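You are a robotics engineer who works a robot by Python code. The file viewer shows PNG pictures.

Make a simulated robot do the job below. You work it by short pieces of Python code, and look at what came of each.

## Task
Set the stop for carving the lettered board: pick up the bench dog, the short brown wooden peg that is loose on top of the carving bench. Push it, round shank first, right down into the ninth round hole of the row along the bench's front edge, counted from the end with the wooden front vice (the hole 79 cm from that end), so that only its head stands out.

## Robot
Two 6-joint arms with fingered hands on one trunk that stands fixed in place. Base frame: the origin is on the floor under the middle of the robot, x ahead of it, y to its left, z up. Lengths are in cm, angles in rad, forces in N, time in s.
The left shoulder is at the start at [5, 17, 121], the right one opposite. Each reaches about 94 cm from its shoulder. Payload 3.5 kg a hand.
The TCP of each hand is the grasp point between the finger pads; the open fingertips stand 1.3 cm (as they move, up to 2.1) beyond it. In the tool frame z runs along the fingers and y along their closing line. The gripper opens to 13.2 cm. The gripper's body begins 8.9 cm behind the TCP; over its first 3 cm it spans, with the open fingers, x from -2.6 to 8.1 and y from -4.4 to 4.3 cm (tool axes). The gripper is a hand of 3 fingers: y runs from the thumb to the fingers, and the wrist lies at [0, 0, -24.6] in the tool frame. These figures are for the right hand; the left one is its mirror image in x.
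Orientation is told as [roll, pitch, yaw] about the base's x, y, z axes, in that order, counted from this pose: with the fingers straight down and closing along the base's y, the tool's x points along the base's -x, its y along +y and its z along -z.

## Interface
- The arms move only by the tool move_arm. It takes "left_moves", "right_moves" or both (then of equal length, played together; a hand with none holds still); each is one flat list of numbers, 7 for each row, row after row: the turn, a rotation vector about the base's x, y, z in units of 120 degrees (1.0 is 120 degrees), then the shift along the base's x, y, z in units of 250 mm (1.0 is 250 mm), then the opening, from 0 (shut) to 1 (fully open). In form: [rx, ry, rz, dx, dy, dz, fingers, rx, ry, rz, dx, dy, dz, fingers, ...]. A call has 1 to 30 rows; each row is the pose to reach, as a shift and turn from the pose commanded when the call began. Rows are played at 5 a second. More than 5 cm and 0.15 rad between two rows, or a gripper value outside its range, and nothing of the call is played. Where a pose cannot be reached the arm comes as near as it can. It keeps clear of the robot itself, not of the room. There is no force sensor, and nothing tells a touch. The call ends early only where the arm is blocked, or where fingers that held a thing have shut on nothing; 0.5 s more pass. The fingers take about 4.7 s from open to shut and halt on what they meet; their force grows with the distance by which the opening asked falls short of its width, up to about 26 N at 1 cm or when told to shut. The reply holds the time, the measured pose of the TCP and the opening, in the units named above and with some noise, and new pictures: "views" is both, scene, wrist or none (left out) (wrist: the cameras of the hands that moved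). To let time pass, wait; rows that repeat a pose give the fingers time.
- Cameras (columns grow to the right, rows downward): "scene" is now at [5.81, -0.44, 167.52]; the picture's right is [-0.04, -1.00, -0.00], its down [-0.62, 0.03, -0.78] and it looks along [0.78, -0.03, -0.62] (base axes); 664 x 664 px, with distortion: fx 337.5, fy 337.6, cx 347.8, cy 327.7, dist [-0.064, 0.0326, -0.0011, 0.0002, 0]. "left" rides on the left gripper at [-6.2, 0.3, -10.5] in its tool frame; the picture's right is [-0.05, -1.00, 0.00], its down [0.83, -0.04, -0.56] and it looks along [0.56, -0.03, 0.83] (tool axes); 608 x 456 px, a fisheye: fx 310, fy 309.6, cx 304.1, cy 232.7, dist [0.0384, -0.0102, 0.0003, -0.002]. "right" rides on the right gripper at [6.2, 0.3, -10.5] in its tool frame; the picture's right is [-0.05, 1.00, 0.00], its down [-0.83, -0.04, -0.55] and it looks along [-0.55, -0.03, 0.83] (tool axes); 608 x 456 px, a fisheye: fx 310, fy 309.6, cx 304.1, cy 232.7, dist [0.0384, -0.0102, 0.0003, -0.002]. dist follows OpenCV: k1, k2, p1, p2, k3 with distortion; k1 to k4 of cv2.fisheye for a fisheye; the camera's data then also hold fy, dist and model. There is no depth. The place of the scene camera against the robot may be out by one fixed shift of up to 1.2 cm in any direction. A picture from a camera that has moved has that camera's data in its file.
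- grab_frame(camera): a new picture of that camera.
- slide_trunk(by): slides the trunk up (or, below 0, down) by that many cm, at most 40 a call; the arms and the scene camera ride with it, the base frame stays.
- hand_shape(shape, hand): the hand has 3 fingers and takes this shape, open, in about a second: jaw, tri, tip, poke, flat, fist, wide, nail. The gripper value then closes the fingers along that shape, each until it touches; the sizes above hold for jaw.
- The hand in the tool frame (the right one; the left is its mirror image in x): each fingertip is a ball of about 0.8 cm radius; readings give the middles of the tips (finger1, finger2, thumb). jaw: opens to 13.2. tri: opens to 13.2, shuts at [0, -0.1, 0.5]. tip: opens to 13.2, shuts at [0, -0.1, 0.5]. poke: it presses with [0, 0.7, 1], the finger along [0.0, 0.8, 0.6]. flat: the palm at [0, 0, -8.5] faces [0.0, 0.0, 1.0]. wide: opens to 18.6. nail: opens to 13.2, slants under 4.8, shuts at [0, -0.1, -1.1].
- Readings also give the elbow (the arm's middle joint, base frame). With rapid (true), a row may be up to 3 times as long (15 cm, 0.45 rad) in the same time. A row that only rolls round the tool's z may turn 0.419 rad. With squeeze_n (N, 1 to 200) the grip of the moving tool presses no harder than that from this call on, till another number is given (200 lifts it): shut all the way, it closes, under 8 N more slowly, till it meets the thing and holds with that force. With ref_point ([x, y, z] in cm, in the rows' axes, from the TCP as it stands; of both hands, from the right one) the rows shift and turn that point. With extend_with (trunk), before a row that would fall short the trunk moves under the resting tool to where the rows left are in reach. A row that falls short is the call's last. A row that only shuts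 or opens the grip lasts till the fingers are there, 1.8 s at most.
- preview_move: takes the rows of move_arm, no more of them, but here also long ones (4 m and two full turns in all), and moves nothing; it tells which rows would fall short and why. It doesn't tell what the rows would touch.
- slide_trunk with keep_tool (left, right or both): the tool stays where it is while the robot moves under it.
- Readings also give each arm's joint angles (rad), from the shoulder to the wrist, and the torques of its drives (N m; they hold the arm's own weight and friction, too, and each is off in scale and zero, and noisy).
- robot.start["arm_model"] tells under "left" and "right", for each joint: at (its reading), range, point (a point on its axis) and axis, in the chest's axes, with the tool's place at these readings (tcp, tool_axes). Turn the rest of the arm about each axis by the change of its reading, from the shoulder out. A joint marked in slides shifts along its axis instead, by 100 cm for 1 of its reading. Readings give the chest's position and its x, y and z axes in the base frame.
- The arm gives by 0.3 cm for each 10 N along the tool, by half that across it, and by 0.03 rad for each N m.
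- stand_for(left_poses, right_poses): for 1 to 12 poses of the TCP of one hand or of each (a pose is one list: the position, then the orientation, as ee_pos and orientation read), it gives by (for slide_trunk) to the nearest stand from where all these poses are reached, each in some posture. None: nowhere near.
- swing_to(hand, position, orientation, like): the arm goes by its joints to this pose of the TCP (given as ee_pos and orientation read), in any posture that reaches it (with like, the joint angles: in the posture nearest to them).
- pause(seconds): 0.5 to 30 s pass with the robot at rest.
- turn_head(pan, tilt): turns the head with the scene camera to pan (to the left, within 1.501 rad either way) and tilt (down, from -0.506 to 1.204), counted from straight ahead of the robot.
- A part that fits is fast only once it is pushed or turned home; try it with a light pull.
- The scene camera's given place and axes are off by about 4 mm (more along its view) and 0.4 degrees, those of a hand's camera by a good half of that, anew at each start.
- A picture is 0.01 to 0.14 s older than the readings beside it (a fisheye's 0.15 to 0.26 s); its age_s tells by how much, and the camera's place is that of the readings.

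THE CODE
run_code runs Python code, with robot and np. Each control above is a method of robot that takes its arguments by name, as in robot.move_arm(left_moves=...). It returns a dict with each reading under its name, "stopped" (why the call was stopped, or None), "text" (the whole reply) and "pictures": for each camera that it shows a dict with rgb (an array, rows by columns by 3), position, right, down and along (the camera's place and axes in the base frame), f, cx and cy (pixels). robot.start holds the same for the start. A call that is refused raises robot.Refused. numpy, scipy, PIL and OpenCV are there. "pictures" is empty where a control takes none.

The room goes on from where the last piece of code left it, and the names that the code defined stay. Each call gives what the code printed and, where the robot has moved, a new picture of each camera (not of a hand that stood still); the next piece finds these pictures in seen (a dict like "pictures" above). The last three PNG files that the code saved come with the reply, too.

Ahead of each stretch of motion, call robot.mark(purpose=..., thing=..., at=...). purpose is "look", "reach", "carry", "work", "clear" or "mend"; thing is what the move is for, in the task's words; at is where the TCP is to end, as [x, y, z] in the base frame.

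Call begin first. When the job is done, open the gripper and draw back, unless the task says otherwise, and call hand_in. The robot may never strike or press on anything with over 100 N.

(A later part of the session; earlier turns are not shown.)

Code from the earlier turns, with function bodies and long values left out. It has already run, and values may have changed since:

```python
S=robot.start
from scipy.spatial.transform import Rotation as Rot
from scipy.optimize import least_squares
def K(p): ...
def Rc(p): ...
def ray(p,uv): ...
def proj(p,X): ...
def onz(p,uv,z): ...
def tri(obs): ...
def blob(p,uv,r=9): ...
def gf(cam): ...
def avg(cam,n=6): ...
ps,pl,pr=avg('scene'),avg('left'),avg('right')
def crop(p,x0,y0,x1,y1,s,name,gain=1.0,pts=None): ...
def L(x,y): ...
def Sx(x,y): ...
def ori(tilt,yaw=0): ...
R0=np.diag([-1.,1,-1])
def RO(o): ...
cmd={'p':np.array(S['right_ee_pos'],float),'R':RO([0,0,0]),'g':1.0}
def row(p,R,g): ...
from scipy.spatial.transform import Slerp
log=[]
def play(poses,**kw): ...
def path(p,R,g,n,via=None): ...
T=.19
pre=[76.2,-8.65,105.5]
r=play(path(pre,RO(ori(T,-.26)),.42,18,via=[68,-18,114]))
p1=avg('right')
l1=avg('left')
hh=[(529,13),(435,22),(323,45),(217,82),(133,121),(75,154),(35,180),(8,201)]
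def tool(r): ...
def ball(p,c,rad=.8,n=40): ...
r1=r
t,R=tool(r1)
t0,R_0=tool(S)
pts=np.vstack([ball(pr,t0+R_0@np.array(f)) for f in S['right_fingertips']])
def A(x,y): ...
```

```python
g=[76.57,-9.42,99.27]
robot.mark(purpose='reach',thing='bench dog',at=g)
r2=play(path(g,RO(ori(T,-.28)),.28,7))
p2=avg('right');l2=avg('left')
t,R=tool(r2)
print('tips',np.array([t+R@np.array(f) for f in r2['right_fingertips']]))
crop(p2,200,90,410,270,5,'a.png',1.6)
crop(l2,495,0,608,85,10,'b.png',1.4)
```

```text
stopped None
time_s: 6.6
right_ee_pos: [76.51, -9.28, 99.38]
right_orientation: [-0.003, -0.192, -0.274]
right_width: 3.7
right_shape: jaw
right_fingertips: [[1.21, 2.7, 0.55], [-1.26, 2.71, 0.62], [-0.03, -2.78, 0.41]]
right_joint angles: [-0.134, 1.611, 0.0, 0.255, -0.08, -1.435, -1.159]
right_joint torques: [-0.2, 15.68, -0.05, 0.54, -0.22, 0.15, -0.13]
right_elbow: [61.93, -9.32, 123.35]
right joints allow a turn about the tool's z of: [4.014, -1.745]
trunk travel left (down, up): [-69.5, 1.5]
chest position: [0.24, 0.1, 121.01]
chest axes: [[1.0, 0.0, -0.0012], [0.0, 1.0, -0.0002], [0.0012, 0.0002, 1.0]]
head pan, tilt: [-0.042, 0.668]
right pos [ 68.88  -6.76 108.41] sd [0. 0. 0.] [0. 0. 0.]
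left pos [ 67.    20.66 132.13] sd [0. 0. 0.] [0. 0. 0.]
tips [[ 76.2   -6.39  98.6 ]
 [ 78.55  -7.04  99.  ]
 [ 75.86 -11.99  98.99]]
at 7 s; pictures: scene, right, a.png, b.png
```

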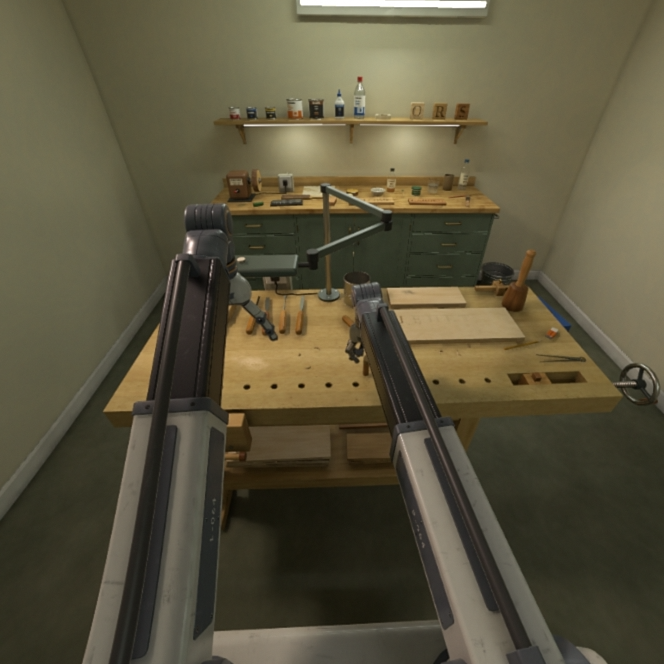

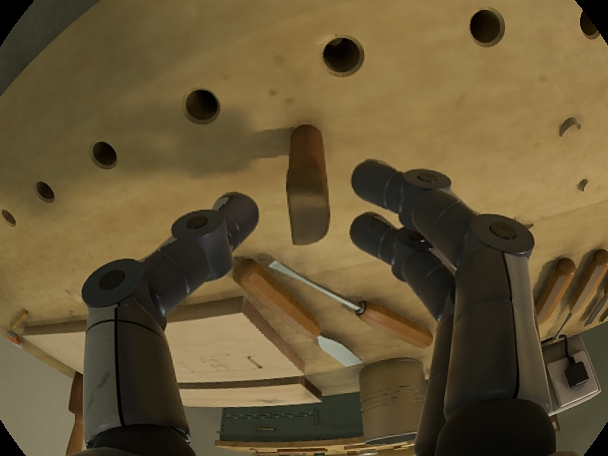

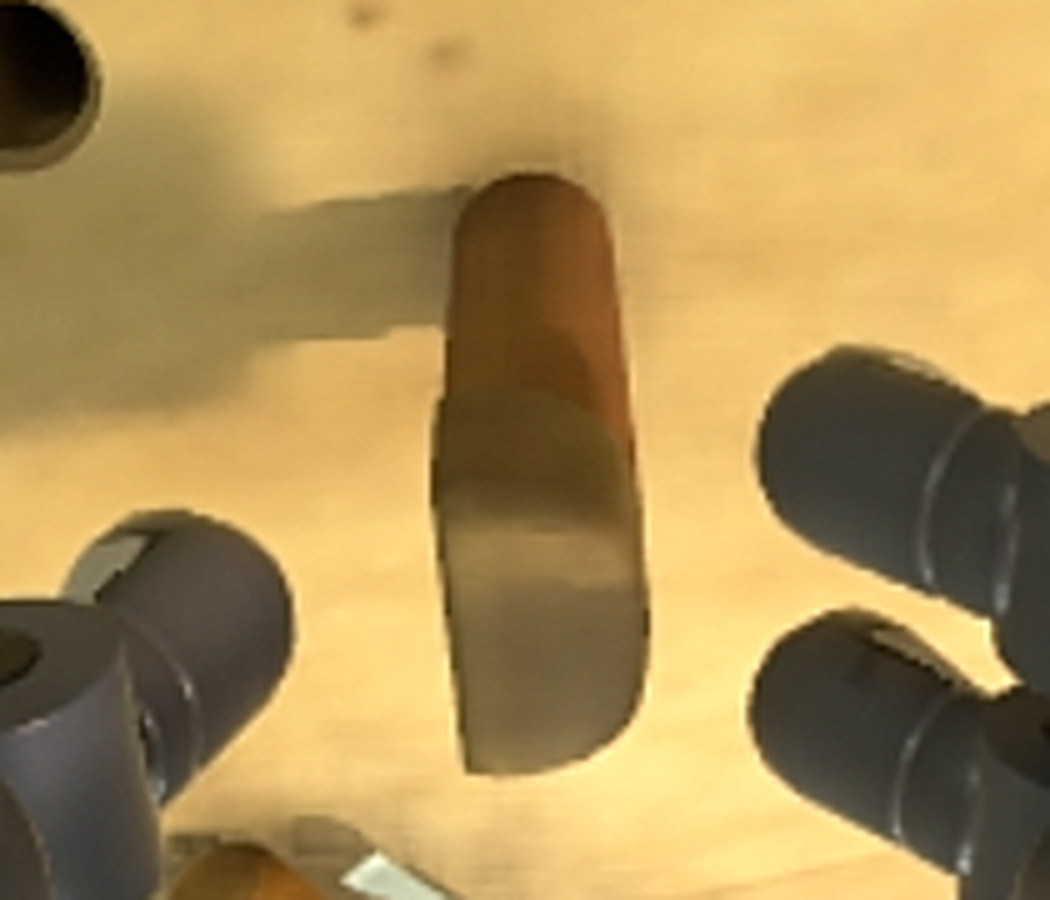

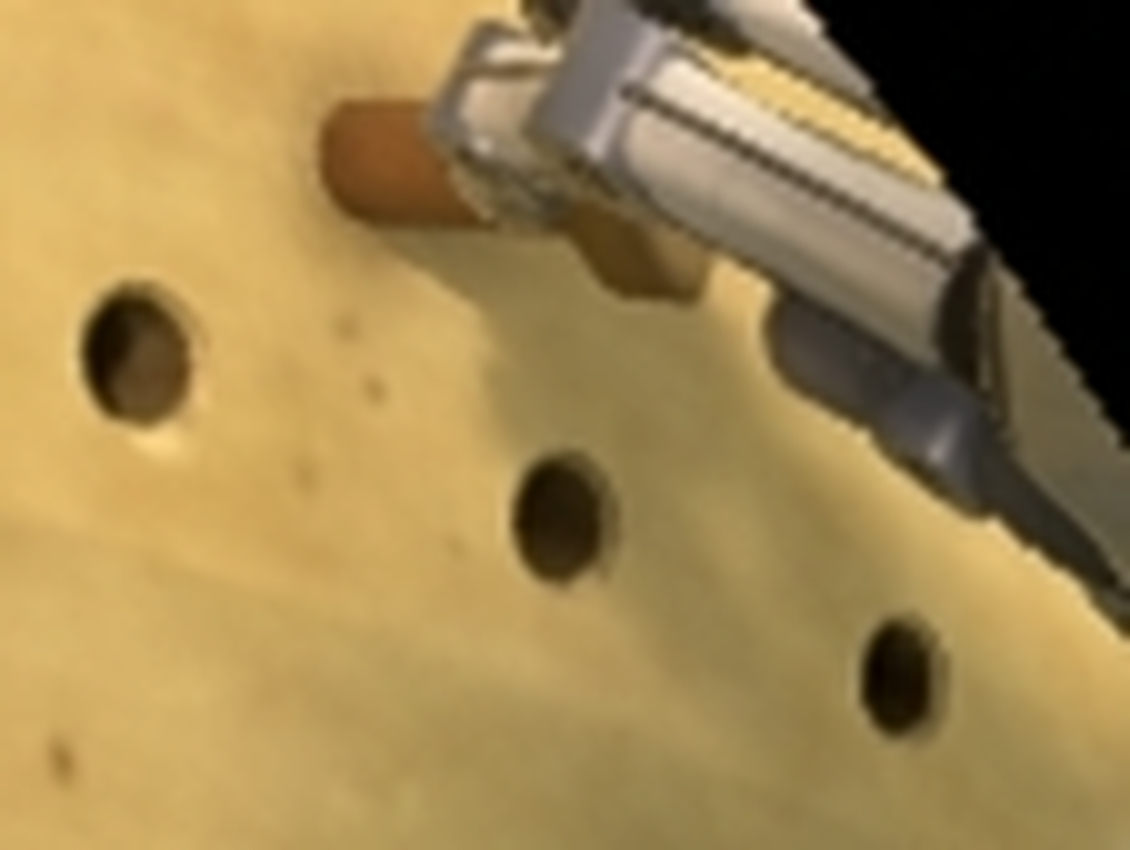

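```python
from scipy.ndimage import map_coordinates
def A2(x,y): return np.array([200+(x+.5)/5-.5,90+(y+.5)/5-.5])
print('far top',tri([(p1,A(282,912)),(p2,A2(466,773))]))
print('near bottom',tri([(p1,A(252,352)),(p2,A2(436,400))]))
print('near top',tri([(p1,A(243,455)),(p2,A2(431,497))]))
print('foot',tri([(p1,A(415,127)),(p2,A2(532,173))]))
def hole_edge(p,c,z):
    g=p['rgb'].astype(float)[:,:,:2].mean(2); pts=[]
    for a in np.linspace(0,2*np.pi,48,endpoint=False):
        rr=np.linspace(.6,1.4,81)
        uv=proj(p,np.c_[c[0]+rr*np.cos(a),c[1]+rr*np.sin(a),np.full(81,z)])
        v=np.log(map_coordinates(g,[uv[:,1],uv[:,0]],order=3)+10)
        pts.append(uv[np.argmax(np.gradient(v))])
    return np.array(pts)
def circ(p,c,z):
    for _ in range(2):
        e=hole_edge(p,c,z);X=onz(p,e,z)[:,:2]
        s=least_squares(lambda q:np.linalg.norm(X-q[:2],axis=1)-q[2],[c[0],c[1],.95],loss='cauchy',f_scale=.03);c=s.x
    return c
for z in [92.3,92.5,92.7]:
    print(z)
    for p in (p1,p2): print(np.array([circ(p,(72.63,y),z) for y in (2,-6,-13.95,-21.95)]).ravel())
```

```text
far top (array([ 77.99, -10.36,  99.24]), [array([ 0.8, -0.1]), array([-1.2,  0.1])])
near bottom (array([74.85, -9.47, 98.39]), [array([ 0.6, -0.1]), array([-0.9,  0.1])])
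near top (array([74.99, -9.51, 99.44]), [array([ 0.6, -0. ]), array([-0.8,  0.1])])
foot (array([75.57, -8.86, 93.22]), [array([ 0.2, -0.1]), array([-0.3,  0.1])])
92.3
[ 72.65   2.06   0.91  72.64  -6.05   0.91  72.63 -14.12   0.9   72.62 -22.16   0.89]
[ 72.76   1.92   0.91  72.76  -6.04   0.9   72.76 -14.     0.9   72.75 -21.92   0.89]
92.5
[ 72.61   1.99   0.9   72.6   -6.05   0.9   72.6  -14.05   0.89  72.58 -22.02   0.89]
[ 72.72   1.82   0.9   72.71  -6.05   0.89  72.71 -13.91   0.89  72.71 -21.73   0.88]
92.7
[ 72.57   1.91   0.89  72.56  -6.05   0.9   72.56 -13.98   0.88  72.55 -21.87   0.88]
[ 72.67   1.71   0.88  72.66  -6.05   0.88  72.67 -13.82   0.88  72.66 -21.54   0.87]
at 7 s; pictures: none, as the robot has not moved
```

```python
g=[76.68,-9.42,98.97]
robot.mark(purpose='reach',thing='bench dog',at=g)
Rg=RO(ori(T,-.28))
r3=play([(g,Rg,.24),(g,Rg,0)],squeeze_n=15)
p3=avg('right');l3=avg('left')
crop(p3,200,90,410,270,5,'a.png',1.6)
crop(l3,495,0,608,85,10,'b.png',1.4)
```

```text
stopped None
time_s: 8.6
right_ee_pos: [76.66, -9.47, 99.24]
right_orientation: [-0.005, -0.192, -0.274]
right_width: 0.92
right_shape: jaw
right_fingertips: [[1.23, 1.09, 0.47], [-1.17, 1.34, 0.57], [-0.1, -1.26, 0.41]]
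right_joint angles: [-0.133, 1.607, 0.0, 0.257, -0.08, -1.431, -1.159]
right_joint torques: [-0.51, 15.7, 0.0, 0.85, -0.27, 0.12, -0.12]
right_elbow: [61.79, -9.37, 123.04]
right joints allow a turn about the tool's z of: [4.014, -1.745]
trunk travel left (down, up): [-69.5, 1.5]
chest position: [0.24, 0.1, 121.01]
chest axes: [[1.0, 0.0, -0.0012], [0.0, 1.0, -0.0002], [0.0012, 0.0002, 1.0]]
head pan, tilt: [-0.042, 0.668]
right pos [ 68.96  -6.84 108.1 ] sd [0. 0. 0.] [0. 0. 0.]
left pos [ 67.    20.66 132.13] sd [0. 0. 0.] [0. 0. 0.]
at 9 s; pictures: scene, right, a.png, b.png
```

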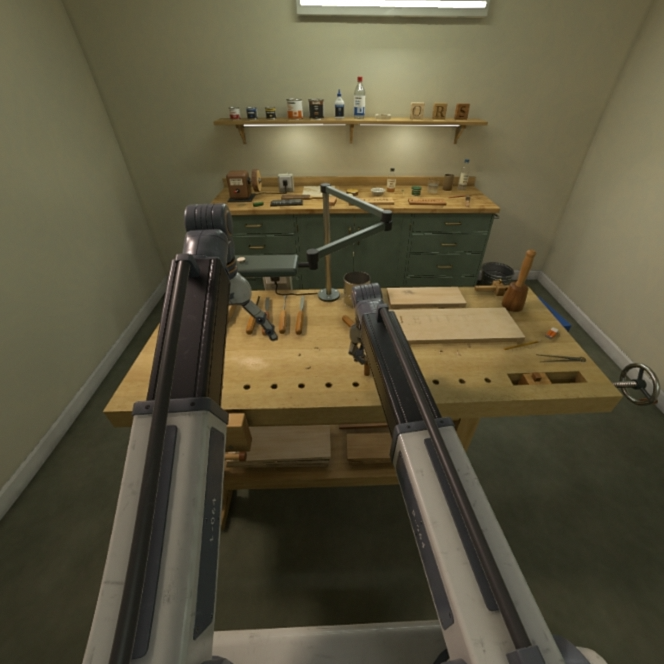

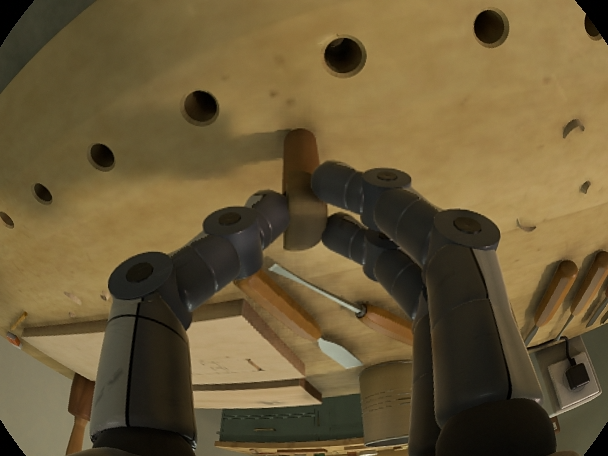

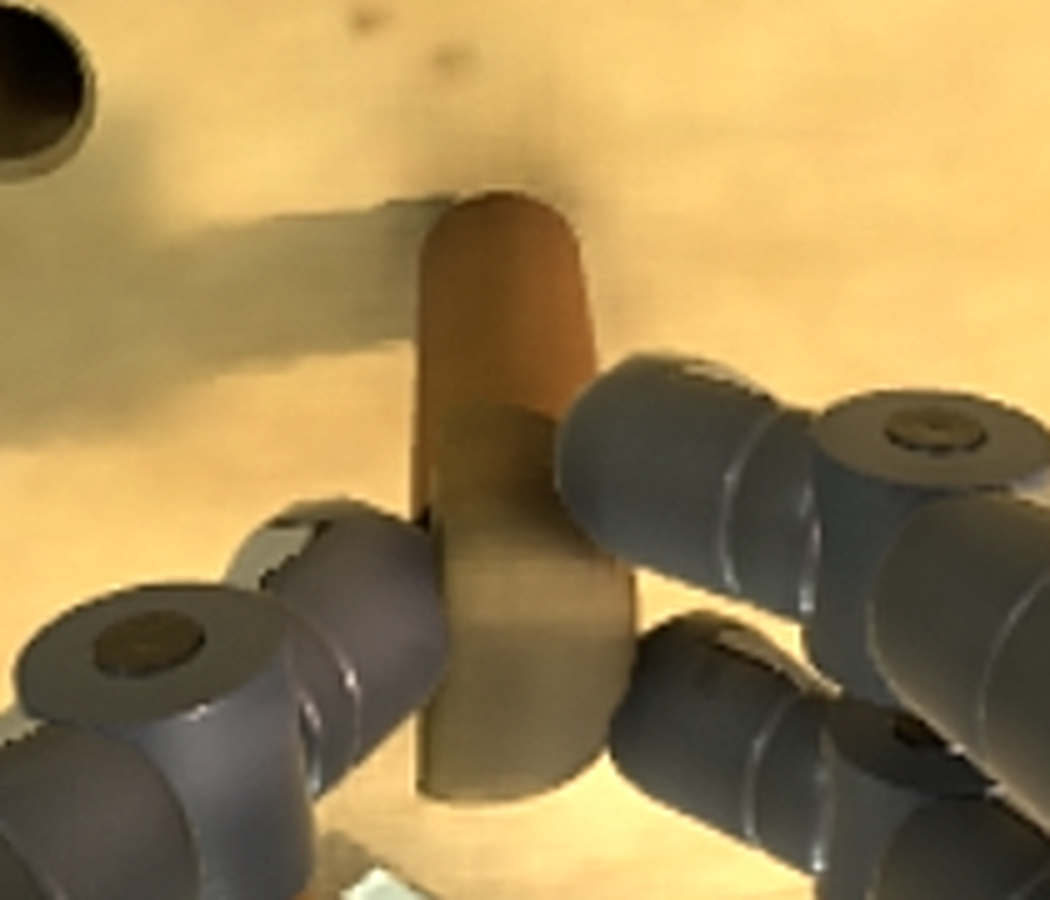

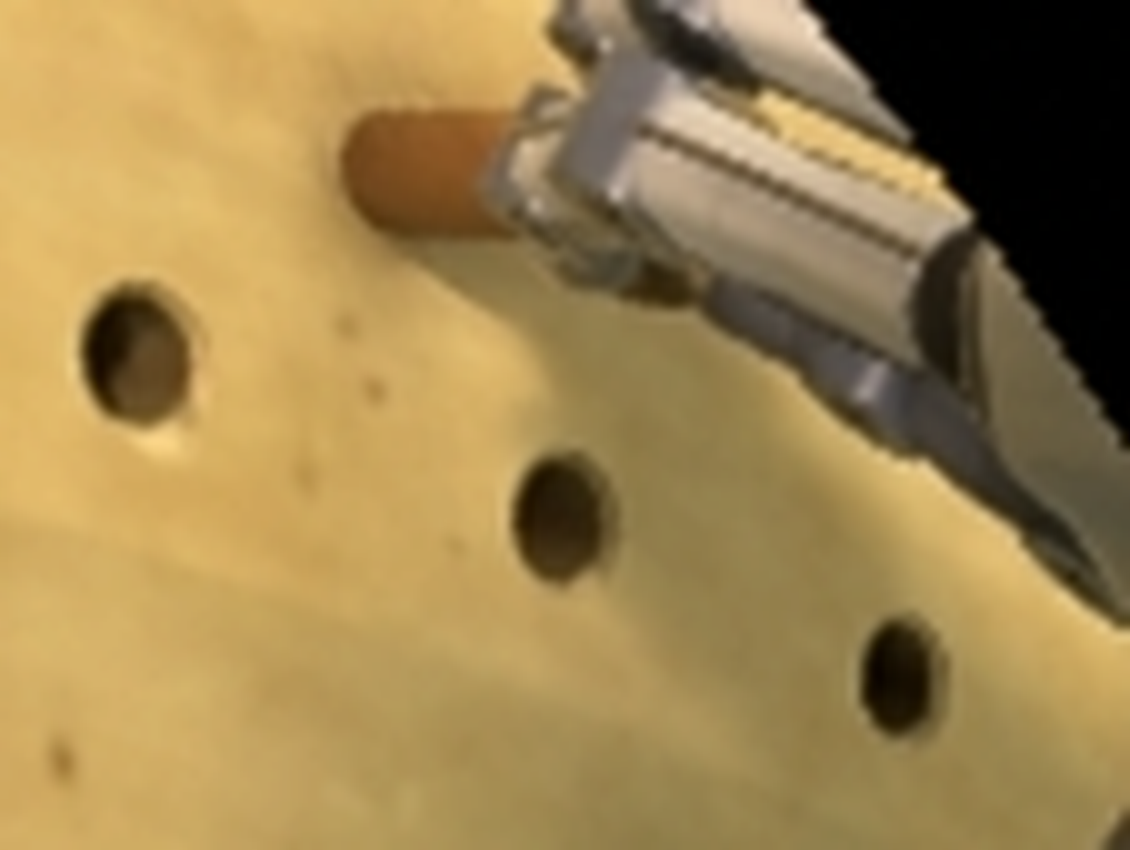

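```python
c=onz(p3,[A2(432,530),A2(418,793)],99.35);print(c,np.arctan2(*(c[1]-c[0])[1::-1]))
c=onz(p2,[A2(431,497),A2(466,773)],99.35);print(c,np.arctan2(*(c[1]-c[0])[1::-1]))
for p,uv in ((p2,A2(532,173)),(p3,A2(503,191))):
    e=onz(p,uv,92.6);d=(e-p['position'])[:2];d/=np.linalg.norm(d);print('foot',e[:2]+.85*d)
def camtcp(p):
    Mt=np.array([[-.0523,-.8304,-.5547],[.9986,-.044,-.0284],[-.0008,-.5555,.8315]])
    Rt=Rc(p)@Mt.T
    return p['position']-Rt@[6.2,.3,-10.5],Rot.from_matrix(Rt@R0).as_euler('xyz')*100
for p in (p1,p2,p3):print(camtcp(p))
```

```text
[[ 75.23  -9.59  99.35]
 [ 77.79 -10.7   99.35]] -0.40951614128919867
[[ 75.06  -9.51  99.35]
 [ 77.89 -10.27  99.35]] -0.2642631489381125
foot [76.65 -9.18]
foot [76.72 -9.6 ]
(array([ 76.12,  -8.49, 105.57]), array([ -0.62, -18.69, -25.62]))
(array([76.57, -9.3 , 99.29]), array([ -0.61, -19.16, -27.37]))
(array([76.66, -9.37, 98.99]), array([ -0.43, -19.33, -27.5 ]))
at 9 s; pictures: none, as the robot has not moved
```

```python
def bez(p,R,g,n,c1,c2):
    p=np.array(p,float);p0=cmd['p'];sl=Slerp([0,1],Rot.concatenate([cmd['R'],R]));out=[]
    for i in range(1,n+1):
        s=i/n; s=min(1,.5*s+.5*s*s*(3-2*s))
        out.append(((1-s)**3*p0+3*s*(1-s)**2*np.array(c1)+3*s*s*(1-s)*np.array(c2)+s**3*p,sl(min(1,s*s*(3-2*s))),g))
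    return out
h=np.array([72.61,-13.84,99.7])
robot.mark(purpose='carry',thing='bench dog',at=list(h))
r4=play(bez(h,RO(ori(T,.12)),0,12,cmd['p']+[0,0,3.2],h+[0,0,2.6]))
p4=avg('right');l4=avg('left')
crop(p4,240,80,370,260,6,'a.png',1.8)
crop(l4,520,20,608,85,13,'b.png',1.5)
print(camtcp(p4))
```

```text
stopped None
time_s: 11.3
right_ee_pos: [72.78, -13.85, 99.81]
right_orientation: [0.0, -0.186, 0.118]
right_width: 0.92
right_shape: jaw
right_fingertips: [[1.23, 1.09, 0.47], [-1.17, 1.34, 0.57], [-0.1, -1.26, 0.41]]
right_joint angles: [-0.042, 1.621, 0.0, 0.211, 0.017, -1.435, -1.648]
right_joint torques: [-0.57, 14.9, 0.01, 0.79, -0.2, 0.18, -0.07]
right_elbow: [58.12, -14.91, 123.54]
right joints allow a turn about the tool's z of: [4.538, -1.222]
trunk travel left (down, up): [-69.5, 1.5]
chest position: [0.23, 0.09, 121.01]
chest axes: [[1.0, 0.0, -0.0012], [0.0, 1.0, -0.0001], [0.0012, 0.0001, 1.0]]
head pan, tilt: [-0.042, 0.668]
right pos [ 64.63 -14.41 108.87] sd [0. 0. 0.] [0. 0. 0.]
left pos [ 67.    20.65 132.13] sd [0. 0. 0.] [0. 0. 0.]
(array([ 72.64, -13.74,  99.7 ]), array([  0.22, -18.58,  11.83]))
at 11 s; pictures: scene, right, a.png, b.png
```

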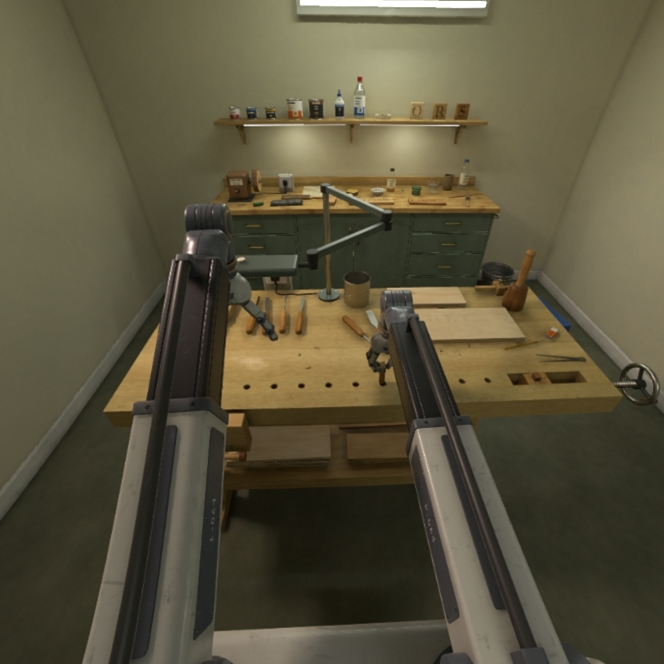

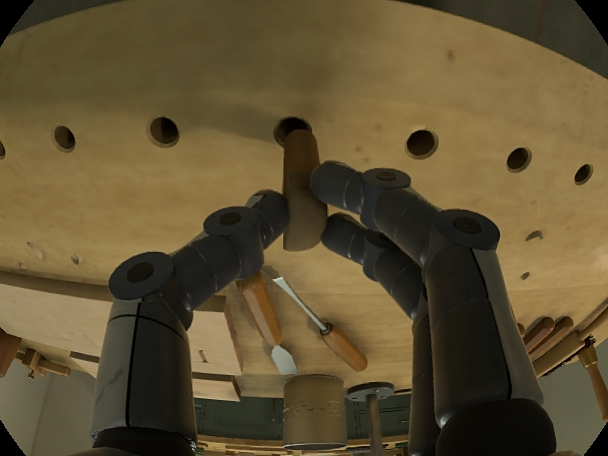

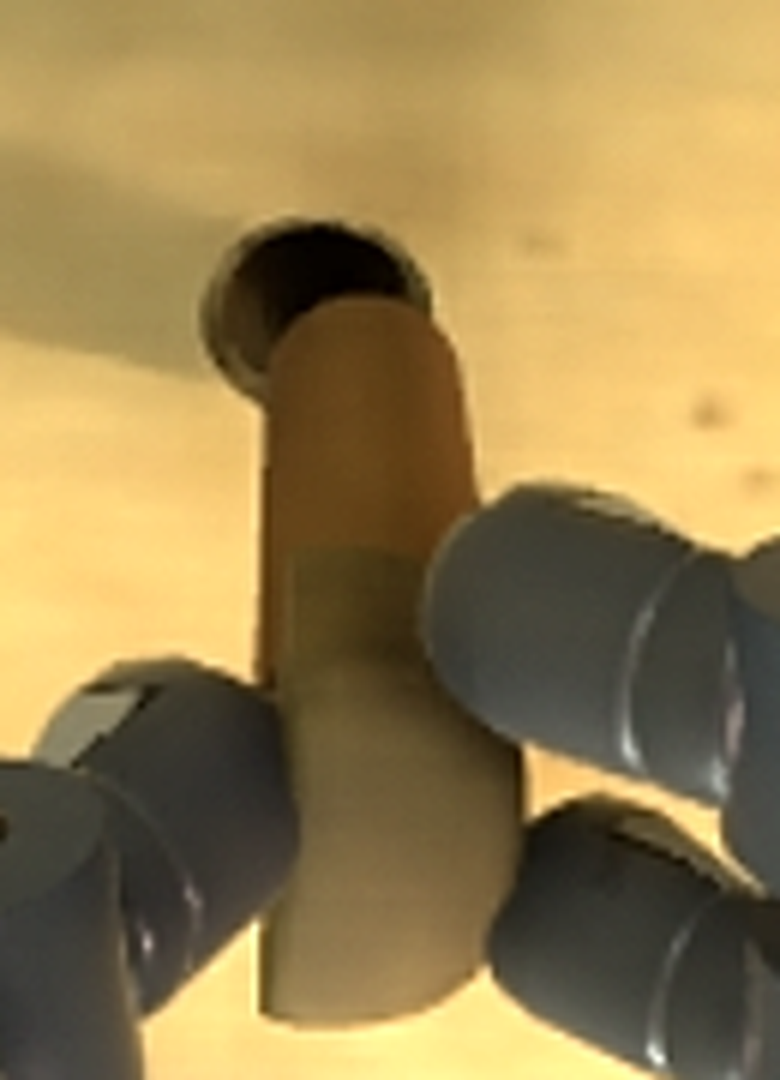

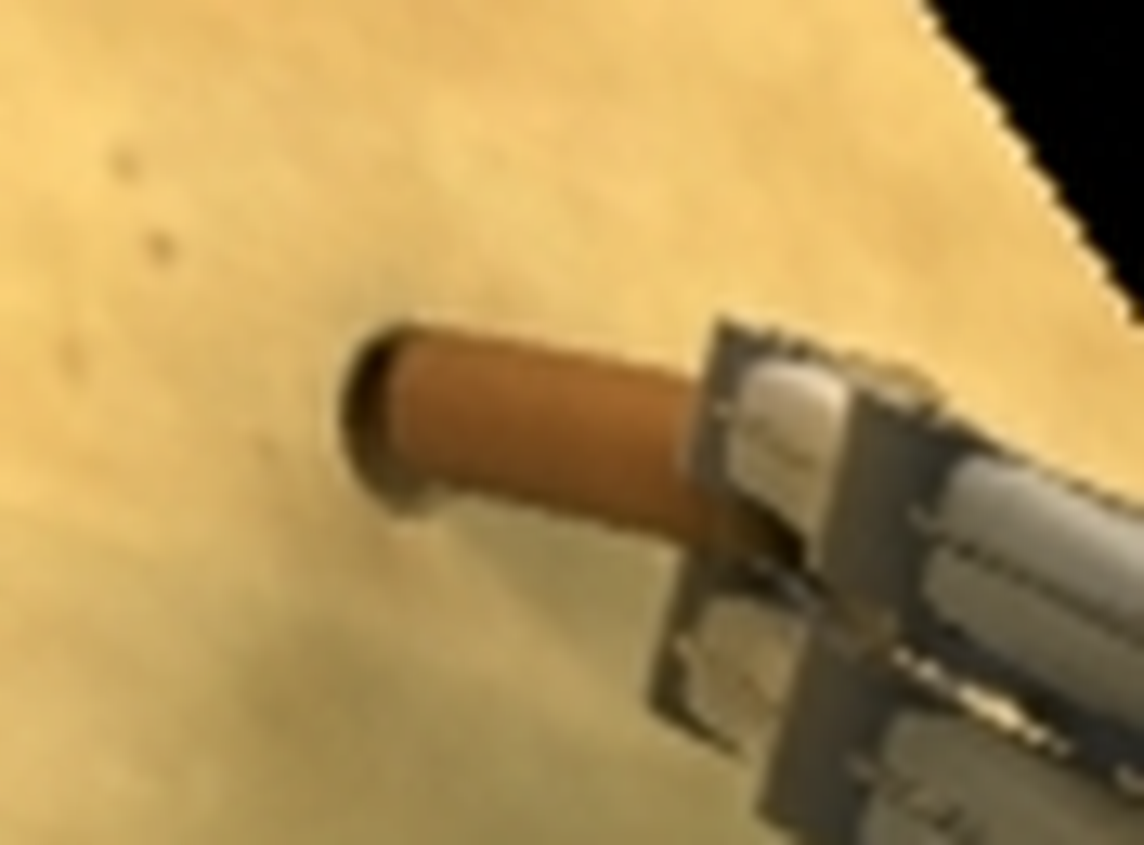

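```python
def A4(x,y): return np.array([240+(x+.5)/6-.5,80+(y+.5)/6-.5])
def L4(x,y): return np.array([520+(x+.5)/13-.5,20+(y+.5)/13-.5])
for z in [92.2,92.4]:
    print(z,np.array([circ(p4,onz(p4,uv,z),z) for uv in [(518,159),(421,143),(163,131),(64,138)]]).ravel())
print('hole9 near edge',onz(p4,A4(315,224),92.35))
e=onz(p4,A4(365,295),93.3);d=(e-p4['position'])[:2];d/=np.linalg.norm(d);print('foot',e[:2]+.85*d)
def edges(p,a,b,w=2.5,n=15):
    a=np.array(a);b=np.array(b);d=(b-a)/np.linalg.norm(b-a);nn=np.array([-d[1],d[0]])
    g=p['rgb'].astype(float)@[.3,.59,.11];out=[]
    for s in np.linspace(0,1,n):
        ts=np.linspace(-w,w,51);uv=a+(b-a)*s+np.outer(ts,nn)
        v=np.abs(np.gradient(map_coordinates(g,[uv[:,1],uv[:,0]],order=3)))**3
        out.append((uv*v[:,None]).sum(0)/v.sum())
    return np.array(out)
def axis_off(p,e1,e2,c,z0):
    # sideways offset and lean of the shank, across the view, against the vertical through c
    v=np.r_[np.array(c)-p['position'][:2],0];v/=np.linalg.norm(v);s=np.cross([0,0,1],v)
    D1,D2=ray(p,e1),ray(p,e2)
    def f(q):
        o=np.r_[c,z0]+q[0]*s;ax=np.array([0,0,1.])+q[1]*s;res=[]
        for D in (D1,D2):
            n=np.cross(D,ax);n/=np.linalg.norm(n,axis=1)[:,None];res.append(np.abs(n@(o-p['position']))-q[2])
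        return np.concatenate(res)
    q=least_squares(f,[0,0,.88],loss='soft_l1',f_scale=.02)
    return dict(side=s,off=round(q.x[0],3),lean=round(q.x[1],3),rad=round(q.x[2],3),rms=round(q.fun.std(),3))
H=(circ(p4,onz(p4,(421,143),92.35),92.35)+circ(p4,onz(p4,(163,131),92.35),92.35))[:2]/2;print('H',H)
print('right now',axis_off(p4,edges(p4,A4(266,400),A4(254,660)),edges(p4,A4(465,395),A4(476,490)),H,93.3))
print('right standing',axis_off(p2,edges(p2,A2(453,260),A2(445,385)),edges(p2,A2(616,260),A2(632,440)),[76.65,-9.18],92.6))
HL=onz(pl,L(667,620),92.7)[:2]
print('left holes',[circ(l3,c,92.6) for c in ([73.46,-5.9],HL,[73.5,-21.9])])
HL=circ(l3,HL,92.6)[:2]
print('left now',axis_off(l4,edges(l4,L4(480,335),L4(680,377)),edges(l4,L4(470,485),L4(660,535)),HL,93.5))
print('left standing',axis_off(pl,edges(pl,L(460,119),L(680,119)),edges(pl,L(470,265),L(660,274)),[77.44,-9.21],92.8))
```

```text
92.2 [ 72.68   1.53   0.88  72.67  -6.41   0.89  72.66 -22.26   0.89  72.65 -30.16   0.9 ]
92.4 [ 72.58   1.34   0.87  72.58  -6.5    0.88  72.56 -22.16   0.88  72.55 -29.97   0.88]
hole9 near edge [ 71.67 -14.4   92.35]
foot [ 72.79 -13.86]
H [ 72.59 -14.33]
right now {'side': array([-0.01,  1.  ,  0.  ]), 'off': np.float64(0.412), 'lean': np.float64(0.027), 'rad': np.float64(0.883), 'rms': np.float64(0.018)}
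right standing {'side': array([ 0.3 ,  0.95, -0.  ]), 'off': np.float64(-0.019), 'lean': np.float64(0.002), 'rad': np.float64(0.892), 'rms': np.float64(0.013)}
left holes [array([73.21, -5.96,  0.87]), array([ 73.23, -13.93,   0.86]), array([ 73.24, -21.93,   0.83])]
left now {'side': array([ 0.98,  0.18, -0.  ]), 'off': np.float64(0.211), 'lean': np.float64(-0.015), 'rad': np.float64(0.912), 'rms': np.float64(0.014)}
left standing {'side': array([ 0.94,  0.33, -0.  ]), 'off': np.float64(-0.065), 'lean': np.float64(0.004), 'rad': np.float64(0.899), 'rms': np.float64(0.013)}
at 11 s; pictures: none, as the robot has not moved
```

```python
h=cmd['p']+[-.02,-.58,-.45];Rn=Rot.from_rotvec([.025,.022,0])*cmd['R']
robot.mark(purpose='carry',thing='bench dog',at=list(h))
r5=play(path(h,Rn,0,3))
p5=avg('right');l5=avg('left')
crop(p5,240,80,370,260,6,'a.png',1.8)
crop(l5,520,20,608,85,13,'b.png',1.5)
print(camtcp(p5))
```

```text
stopped None
time_s: 12.4
right_ee_pos: [72.58, -14.33, 99.36]
right_orientation: [0.029, -0.175, 0.111]
right_width: 0.92
right_shape: jaw
right_fingertips: [[1.23, 1.09, 0.47], [-1.17, 1.34, 0.57], [-0.1, -1.26, 0.41]]
right_joint angles: [-0.023, 1.614, 0.0, 0.213, 0.044, -1.443, -1.663]
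right_joint torques: [-0.49, 14.57, -0.05, 1.16, -0.16, 0.22, -0.09]
right_elbow: [58.4, -15.65, 123.22]
right joints allow a turn about the tool's z of: [4.538, -1.222]
trunk travel left (down, up): [-69.5, 1.5]
chest position: [0.23, 0.09, 121.01]
chest axes: [[1.0, 0.0, -0.0011], [0.0, 1.0, -0.0001], [0.0011, 0.0001, 1.0]]
head pan, tilt: [-0.042, 0.668]
right pos [ 64.87 -15.12 108.54] sd [0. 0. 0.] [0. 0. 0.]
left pos [ 66.99  20.66 132.13] sd [0. 0. 0.] [0. 0. 0.]
(array([ 72.74, -14.24,  99.27]), array([  2.72, -17.38,  11.3 ]))
at 12 s; pictures: scene, right, a.png, b.png
```

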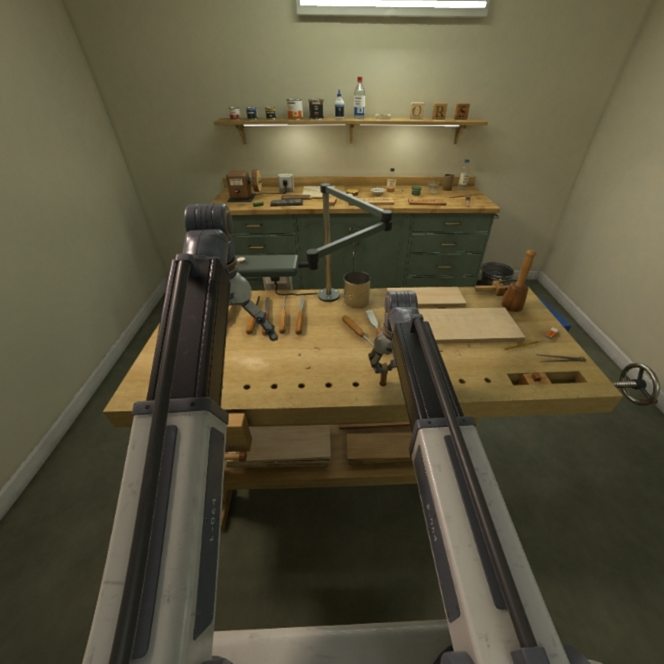

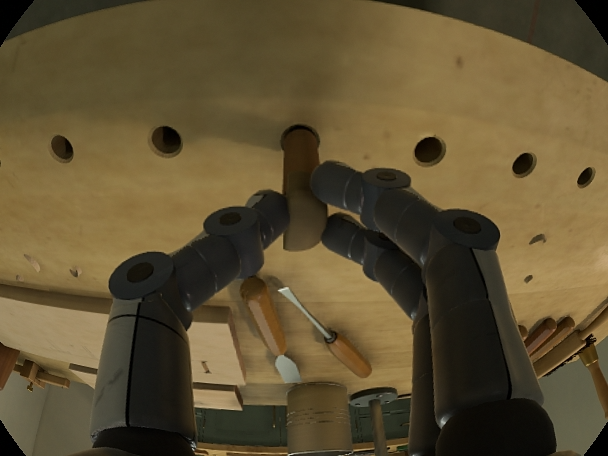

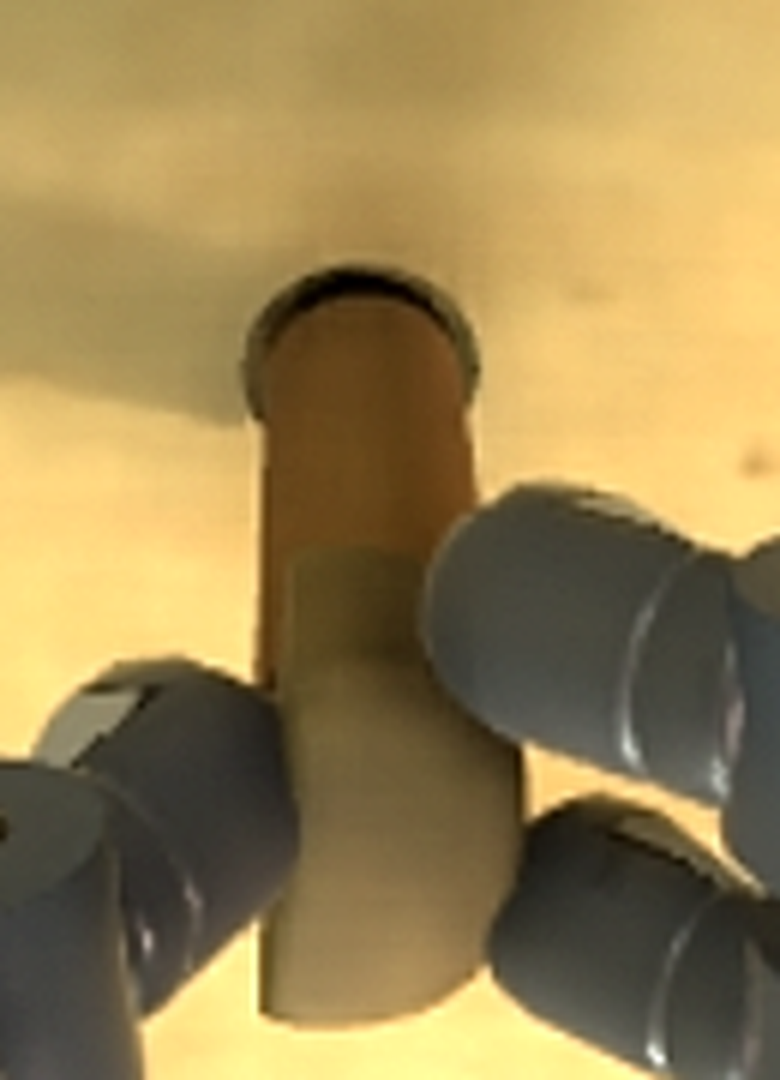

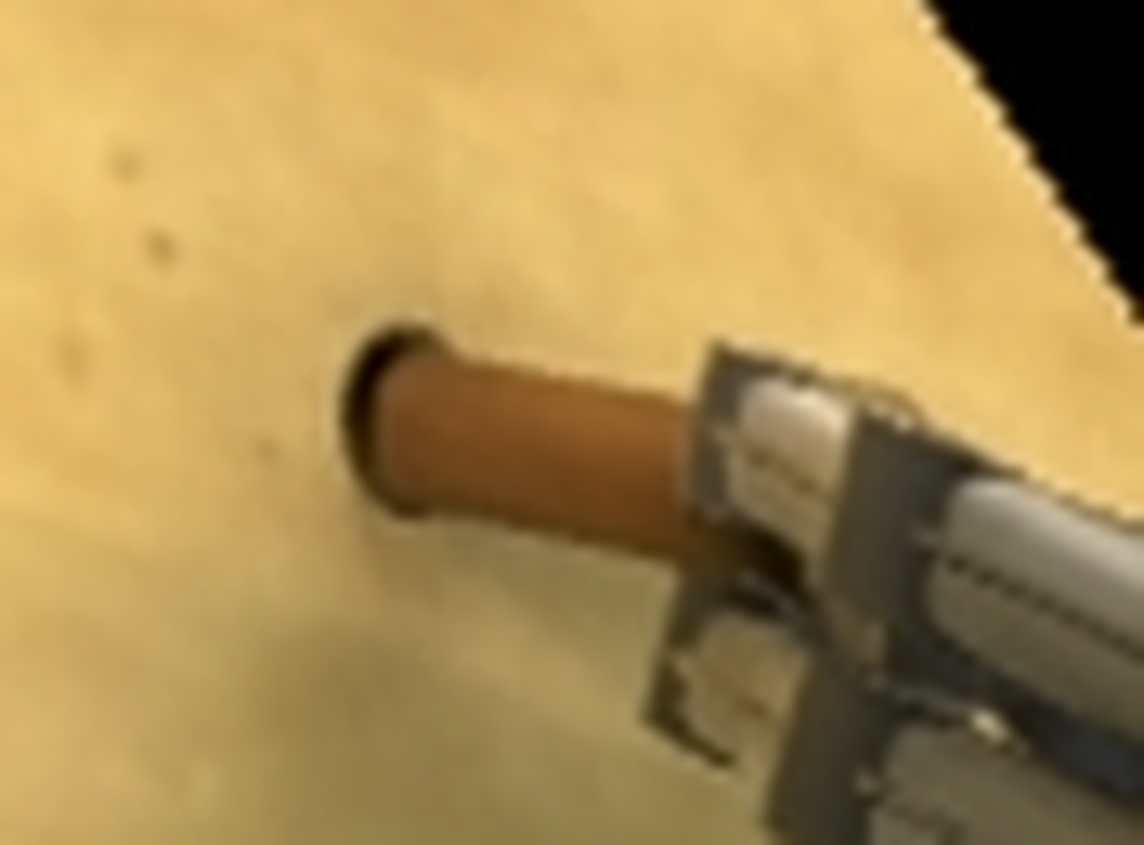

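```python
print('left now',axis_off(l5,edges(l5,L4(490,362),L4(670,398)),edges(l5,L4(480,517),L4(650,558)),HL,93.0))
h=cmd['p']+[.05,-.02,-2.7]
robot.mark(purpose='work',thing='bench dog',at=list(h))
r6=play(path(h,Rn,0,8,via=cmd['p']+[.05,-.02,-1.0]))
p6=avg('right');l6=avg('left')
crop(p6,240,80,370,260,6,'a.png',1.8)
crop(l6,520,20,608,85,13,'b.png',1.5)
print(camtcp(p6),cmd['p'])
```

```text
left now {'side': array([ 0.98,  0.18, -0.  ]), 'off': np.float64(-0.085), 'lean': np.float64(-0.006), 'rad': np.float64(0.899), 'rms': np.float64(0.013)}
stopped None
time_s: 14.4
right_ee_pos: [72.62, -14.36, 96.73]
right_orientation: [0.028, -0.171, 0.113]
right_width: 0.47
right_shape: jaw
right_fingertips: [[1.18, 0.35, 0.23], [-1.2, 0.42, 0.21], [-0.05, -0.37, 0.04]]
right_joint angles: [-0.023, 1.573, 0.0, 0.215, 0.044, -1.405, -1.667]
right_joint torques: [-0.23, 15.01, -0.12, -0.21, -0.17, 0.05, -0.11]
right_elbow: [58.53, -15.64, 121.17]
right joints allow a turn about the tool's z of: [4.538, -1.222]
trunk travel left (down, up): [-69.5, 1.5]
chest position: [0.22, 0.09, 120.99]
chest axes: [[1.0, 0.0001, -0.001], [-0.0001, 1.0, -0.0001], [0.001, 0.0001, 1.0]]
head pan, tilt: [-0.042, 0.668]
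right pos [ 64.67 -15.32 105.92] sd [0. 0. 0.] [0.07 0.04 0.07]
left pos [ 66.98  20.68 132.18] sd [0. 0. 0.] [0. 0. 0.]
(array([ 72.5 , -14.45,  96.6 ]), array([  2.68, -16.85,  11.3 ])) [ 72.64 -14.44  96.55]
at 15 s; pictures: scene, right, a.png, b.png
```

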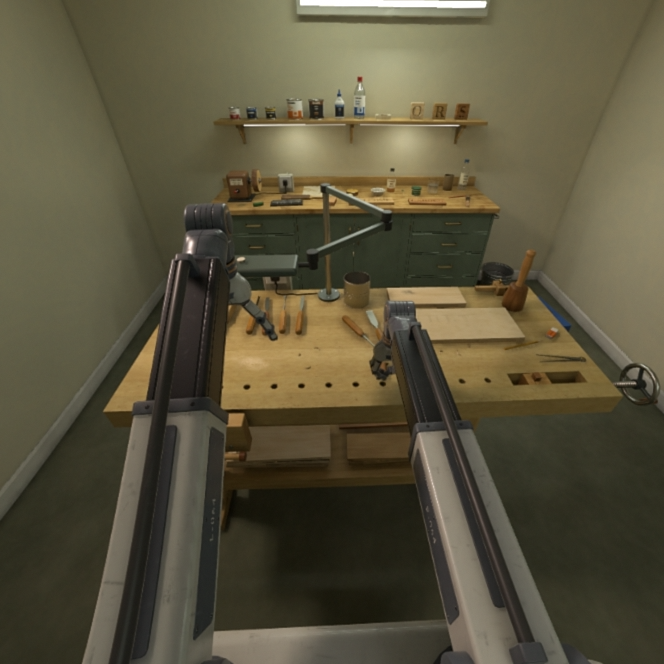

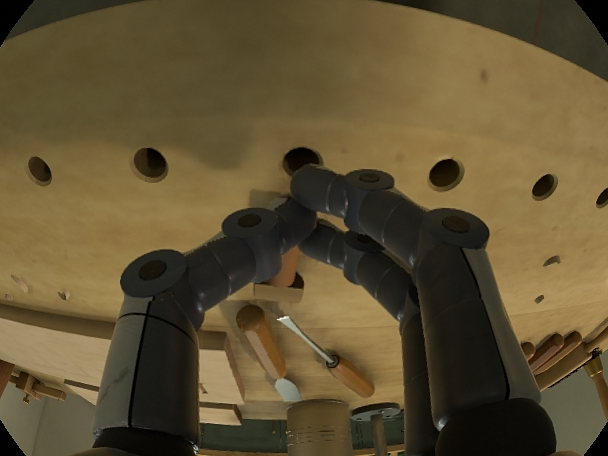

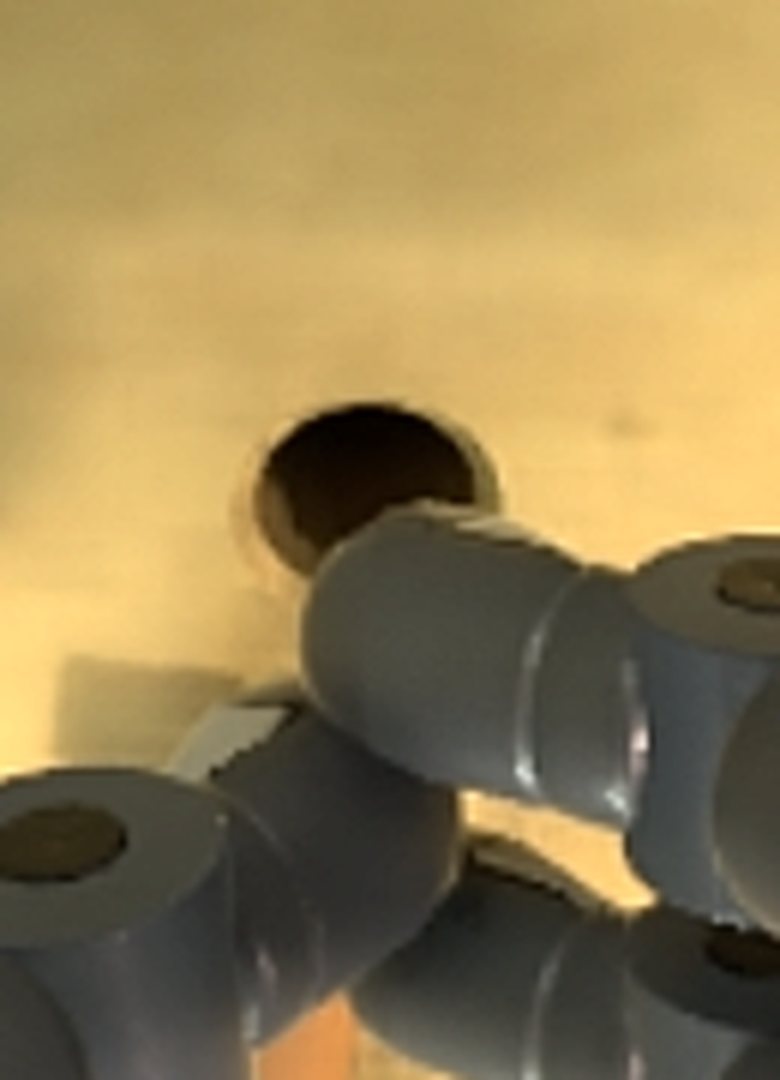

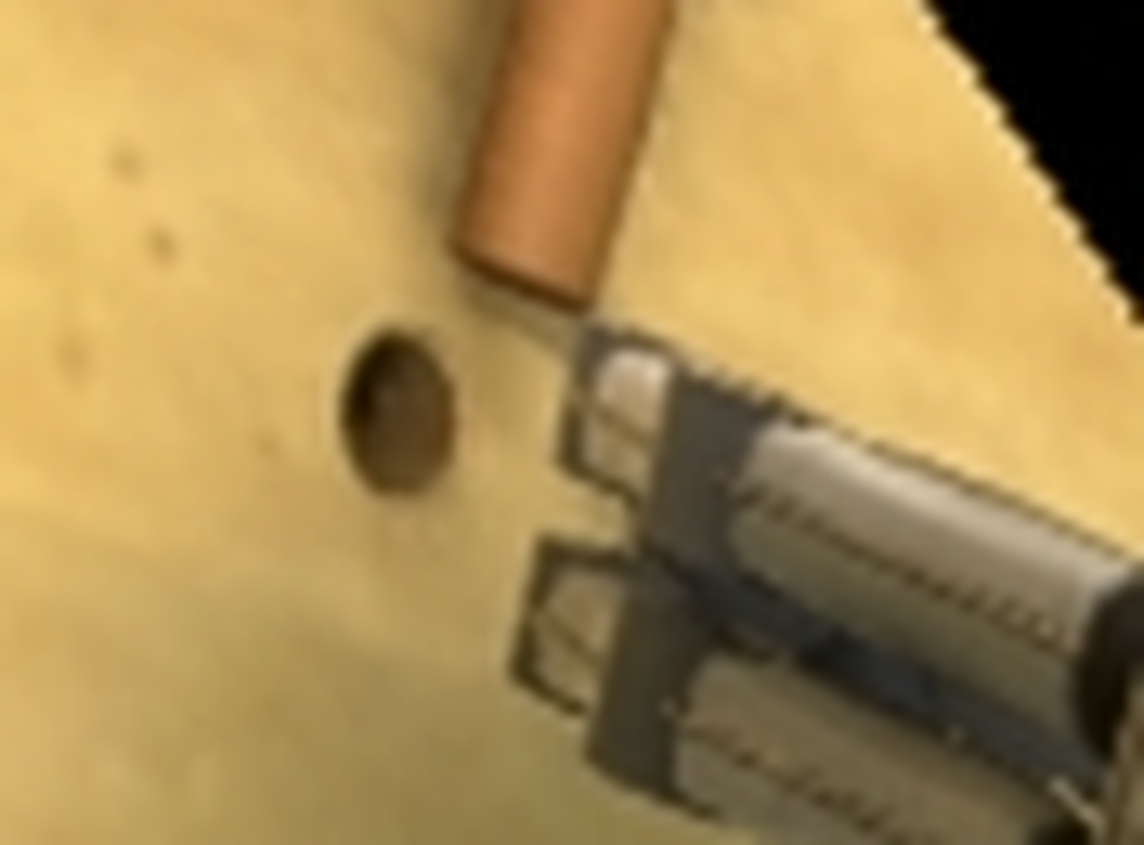

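```python
p7=avg('right');l7=avg('left');s7=avg('scene')
cm={1:[76.2,-8.65,105.5],2:[76.57,-9.42,99.27],3:[76.68,-9.42,98.97],4:[72.61,-13.84,99.7],5:[72.59,-14.42,99.25],6:[72.64,-14.44,96.55]}
for k,p in zip([1,2,3,4,5,6,6],(p1,p2,p3,p4,p5,p6,p7)):
    z=92.35
    for _ in range(2):
        C=np.array([circ(p,(72.63,y),z) for y in (1.7,-6.2,-22.1,-30)])
        sp=np.linalg.norm(C[1,:2]-C[2,:2])/2
        z=p['position'][2]-(p['position'][2]-z)*8/sp
    Hh=np.r_[(C[1,:2]+C[2,:2])/2,z]
    print(k,'hole seen',Hh,'hole in command frame',Hh-camtcp(p)[0]+cm[k],'spacing',np.diff(C[:,1]),'x',C[:,0])
for l in (pl,l1,l2,l3,l7): print(l['along']*100,circ(l,HL,92.6),proj(l,np.r_[circ(l,HL,92.6)[:2],92.6]),blob(l,(550,51),10))
print(l4['along']*100,l5['along']*100)
crop(p7,210,170,400,410,4,'a.png',1.8)
crop(l7,500,0,608,85,10,'b.png',1.3)
crop(s7,330,300,420,400,9,'c.png',1.5)
```

```text
right pos [ 64.67 -15.32 105.92] sd [0. 0. 0.] [0. 0. 0.]
left pos [ 66.98  20.68 132.18] sd [0. 0. 0.] [0. 0. 0.]
scene pos [  5.85  -0.39 167.52] sd [0. 0. 0.] [0. 0. 0.]
1 hole seen [ 72.6  -14.05  92.46] hole in command frame [ 72.68 -14.21  92.39] spacing [ -8.05 -16.    -8.  ] x [72.62 72.61 72.59 72.59]
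2 hole seen [ 72.79 -14.03  92.18] hole in command frame [ 72.79 -14.16  92.16] spacing [ -8.02 -16.    -8.  ] x [72.79 72.79 72.78 72.79]
3 hole seen [ 72.86 -14.04  92.2 ] hole in command frame [ 72.87 -14.09  92.19] spacing [ -8.04 -16.    -8.  ] x [72.88 72.87 72.84 72.81]
4 hole seen [ 72.74 -14.33  92.04] hole in command frame [ 72.71 -14.43  92.05] spacing [ -8.01 -16.    -7.98] x [72.75 72.75 72.73 72.72]
5 hole seen [ 72.95 -14.24  92.26] hole in command frame [ 72.79 -14.42  92.25] spacing [ -8.02 -16.    -7.99] x [72.95 72.94 72.95 72.94]
6 hole seen [ 72.65 -14.48  92.31] hole in command frame [ 72.8  -14.47  92.25] spacing [ -8.03 -16.    -8.01] x [72.64 72.65 72.66 72.65]
6 hole seen [ 72.66 -14.48  92.3 ] hole in command frame [ 72.8  -14.47  92.25] spacing [ -8.04 -16.    -8.01] x [72.65 72.65 72.66 72.65]
[-55.47  -2.93 -83.15] [ 73.42 -13.96   0.88] [549.99  51.63] [551.08  50.22]
[-55.79  -2.76 -82.94] [ 73.23 -13.94   0.87] [550.35  51.75] [551.33  50.41]
[-55.79  -2.76 -82.94] [ 73.23 -13.93   0.86] [550.31  51.76] [552.52  50.2 ]
[-55.79  -2.77 -82.94] [ 73.23 -13.93   0.87] [550.32  51.76] [552.76  50.42]
[-55.78  -2.75 -82.95] [ 73.24 -13.93   0.88] [550.27  51.62] [551.8   49.82]
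[-55.79  -2.75 -82.95] [-55.79  -2.76 -82.94]
at 15 s; pictures: a.png, b.png, c.png
```

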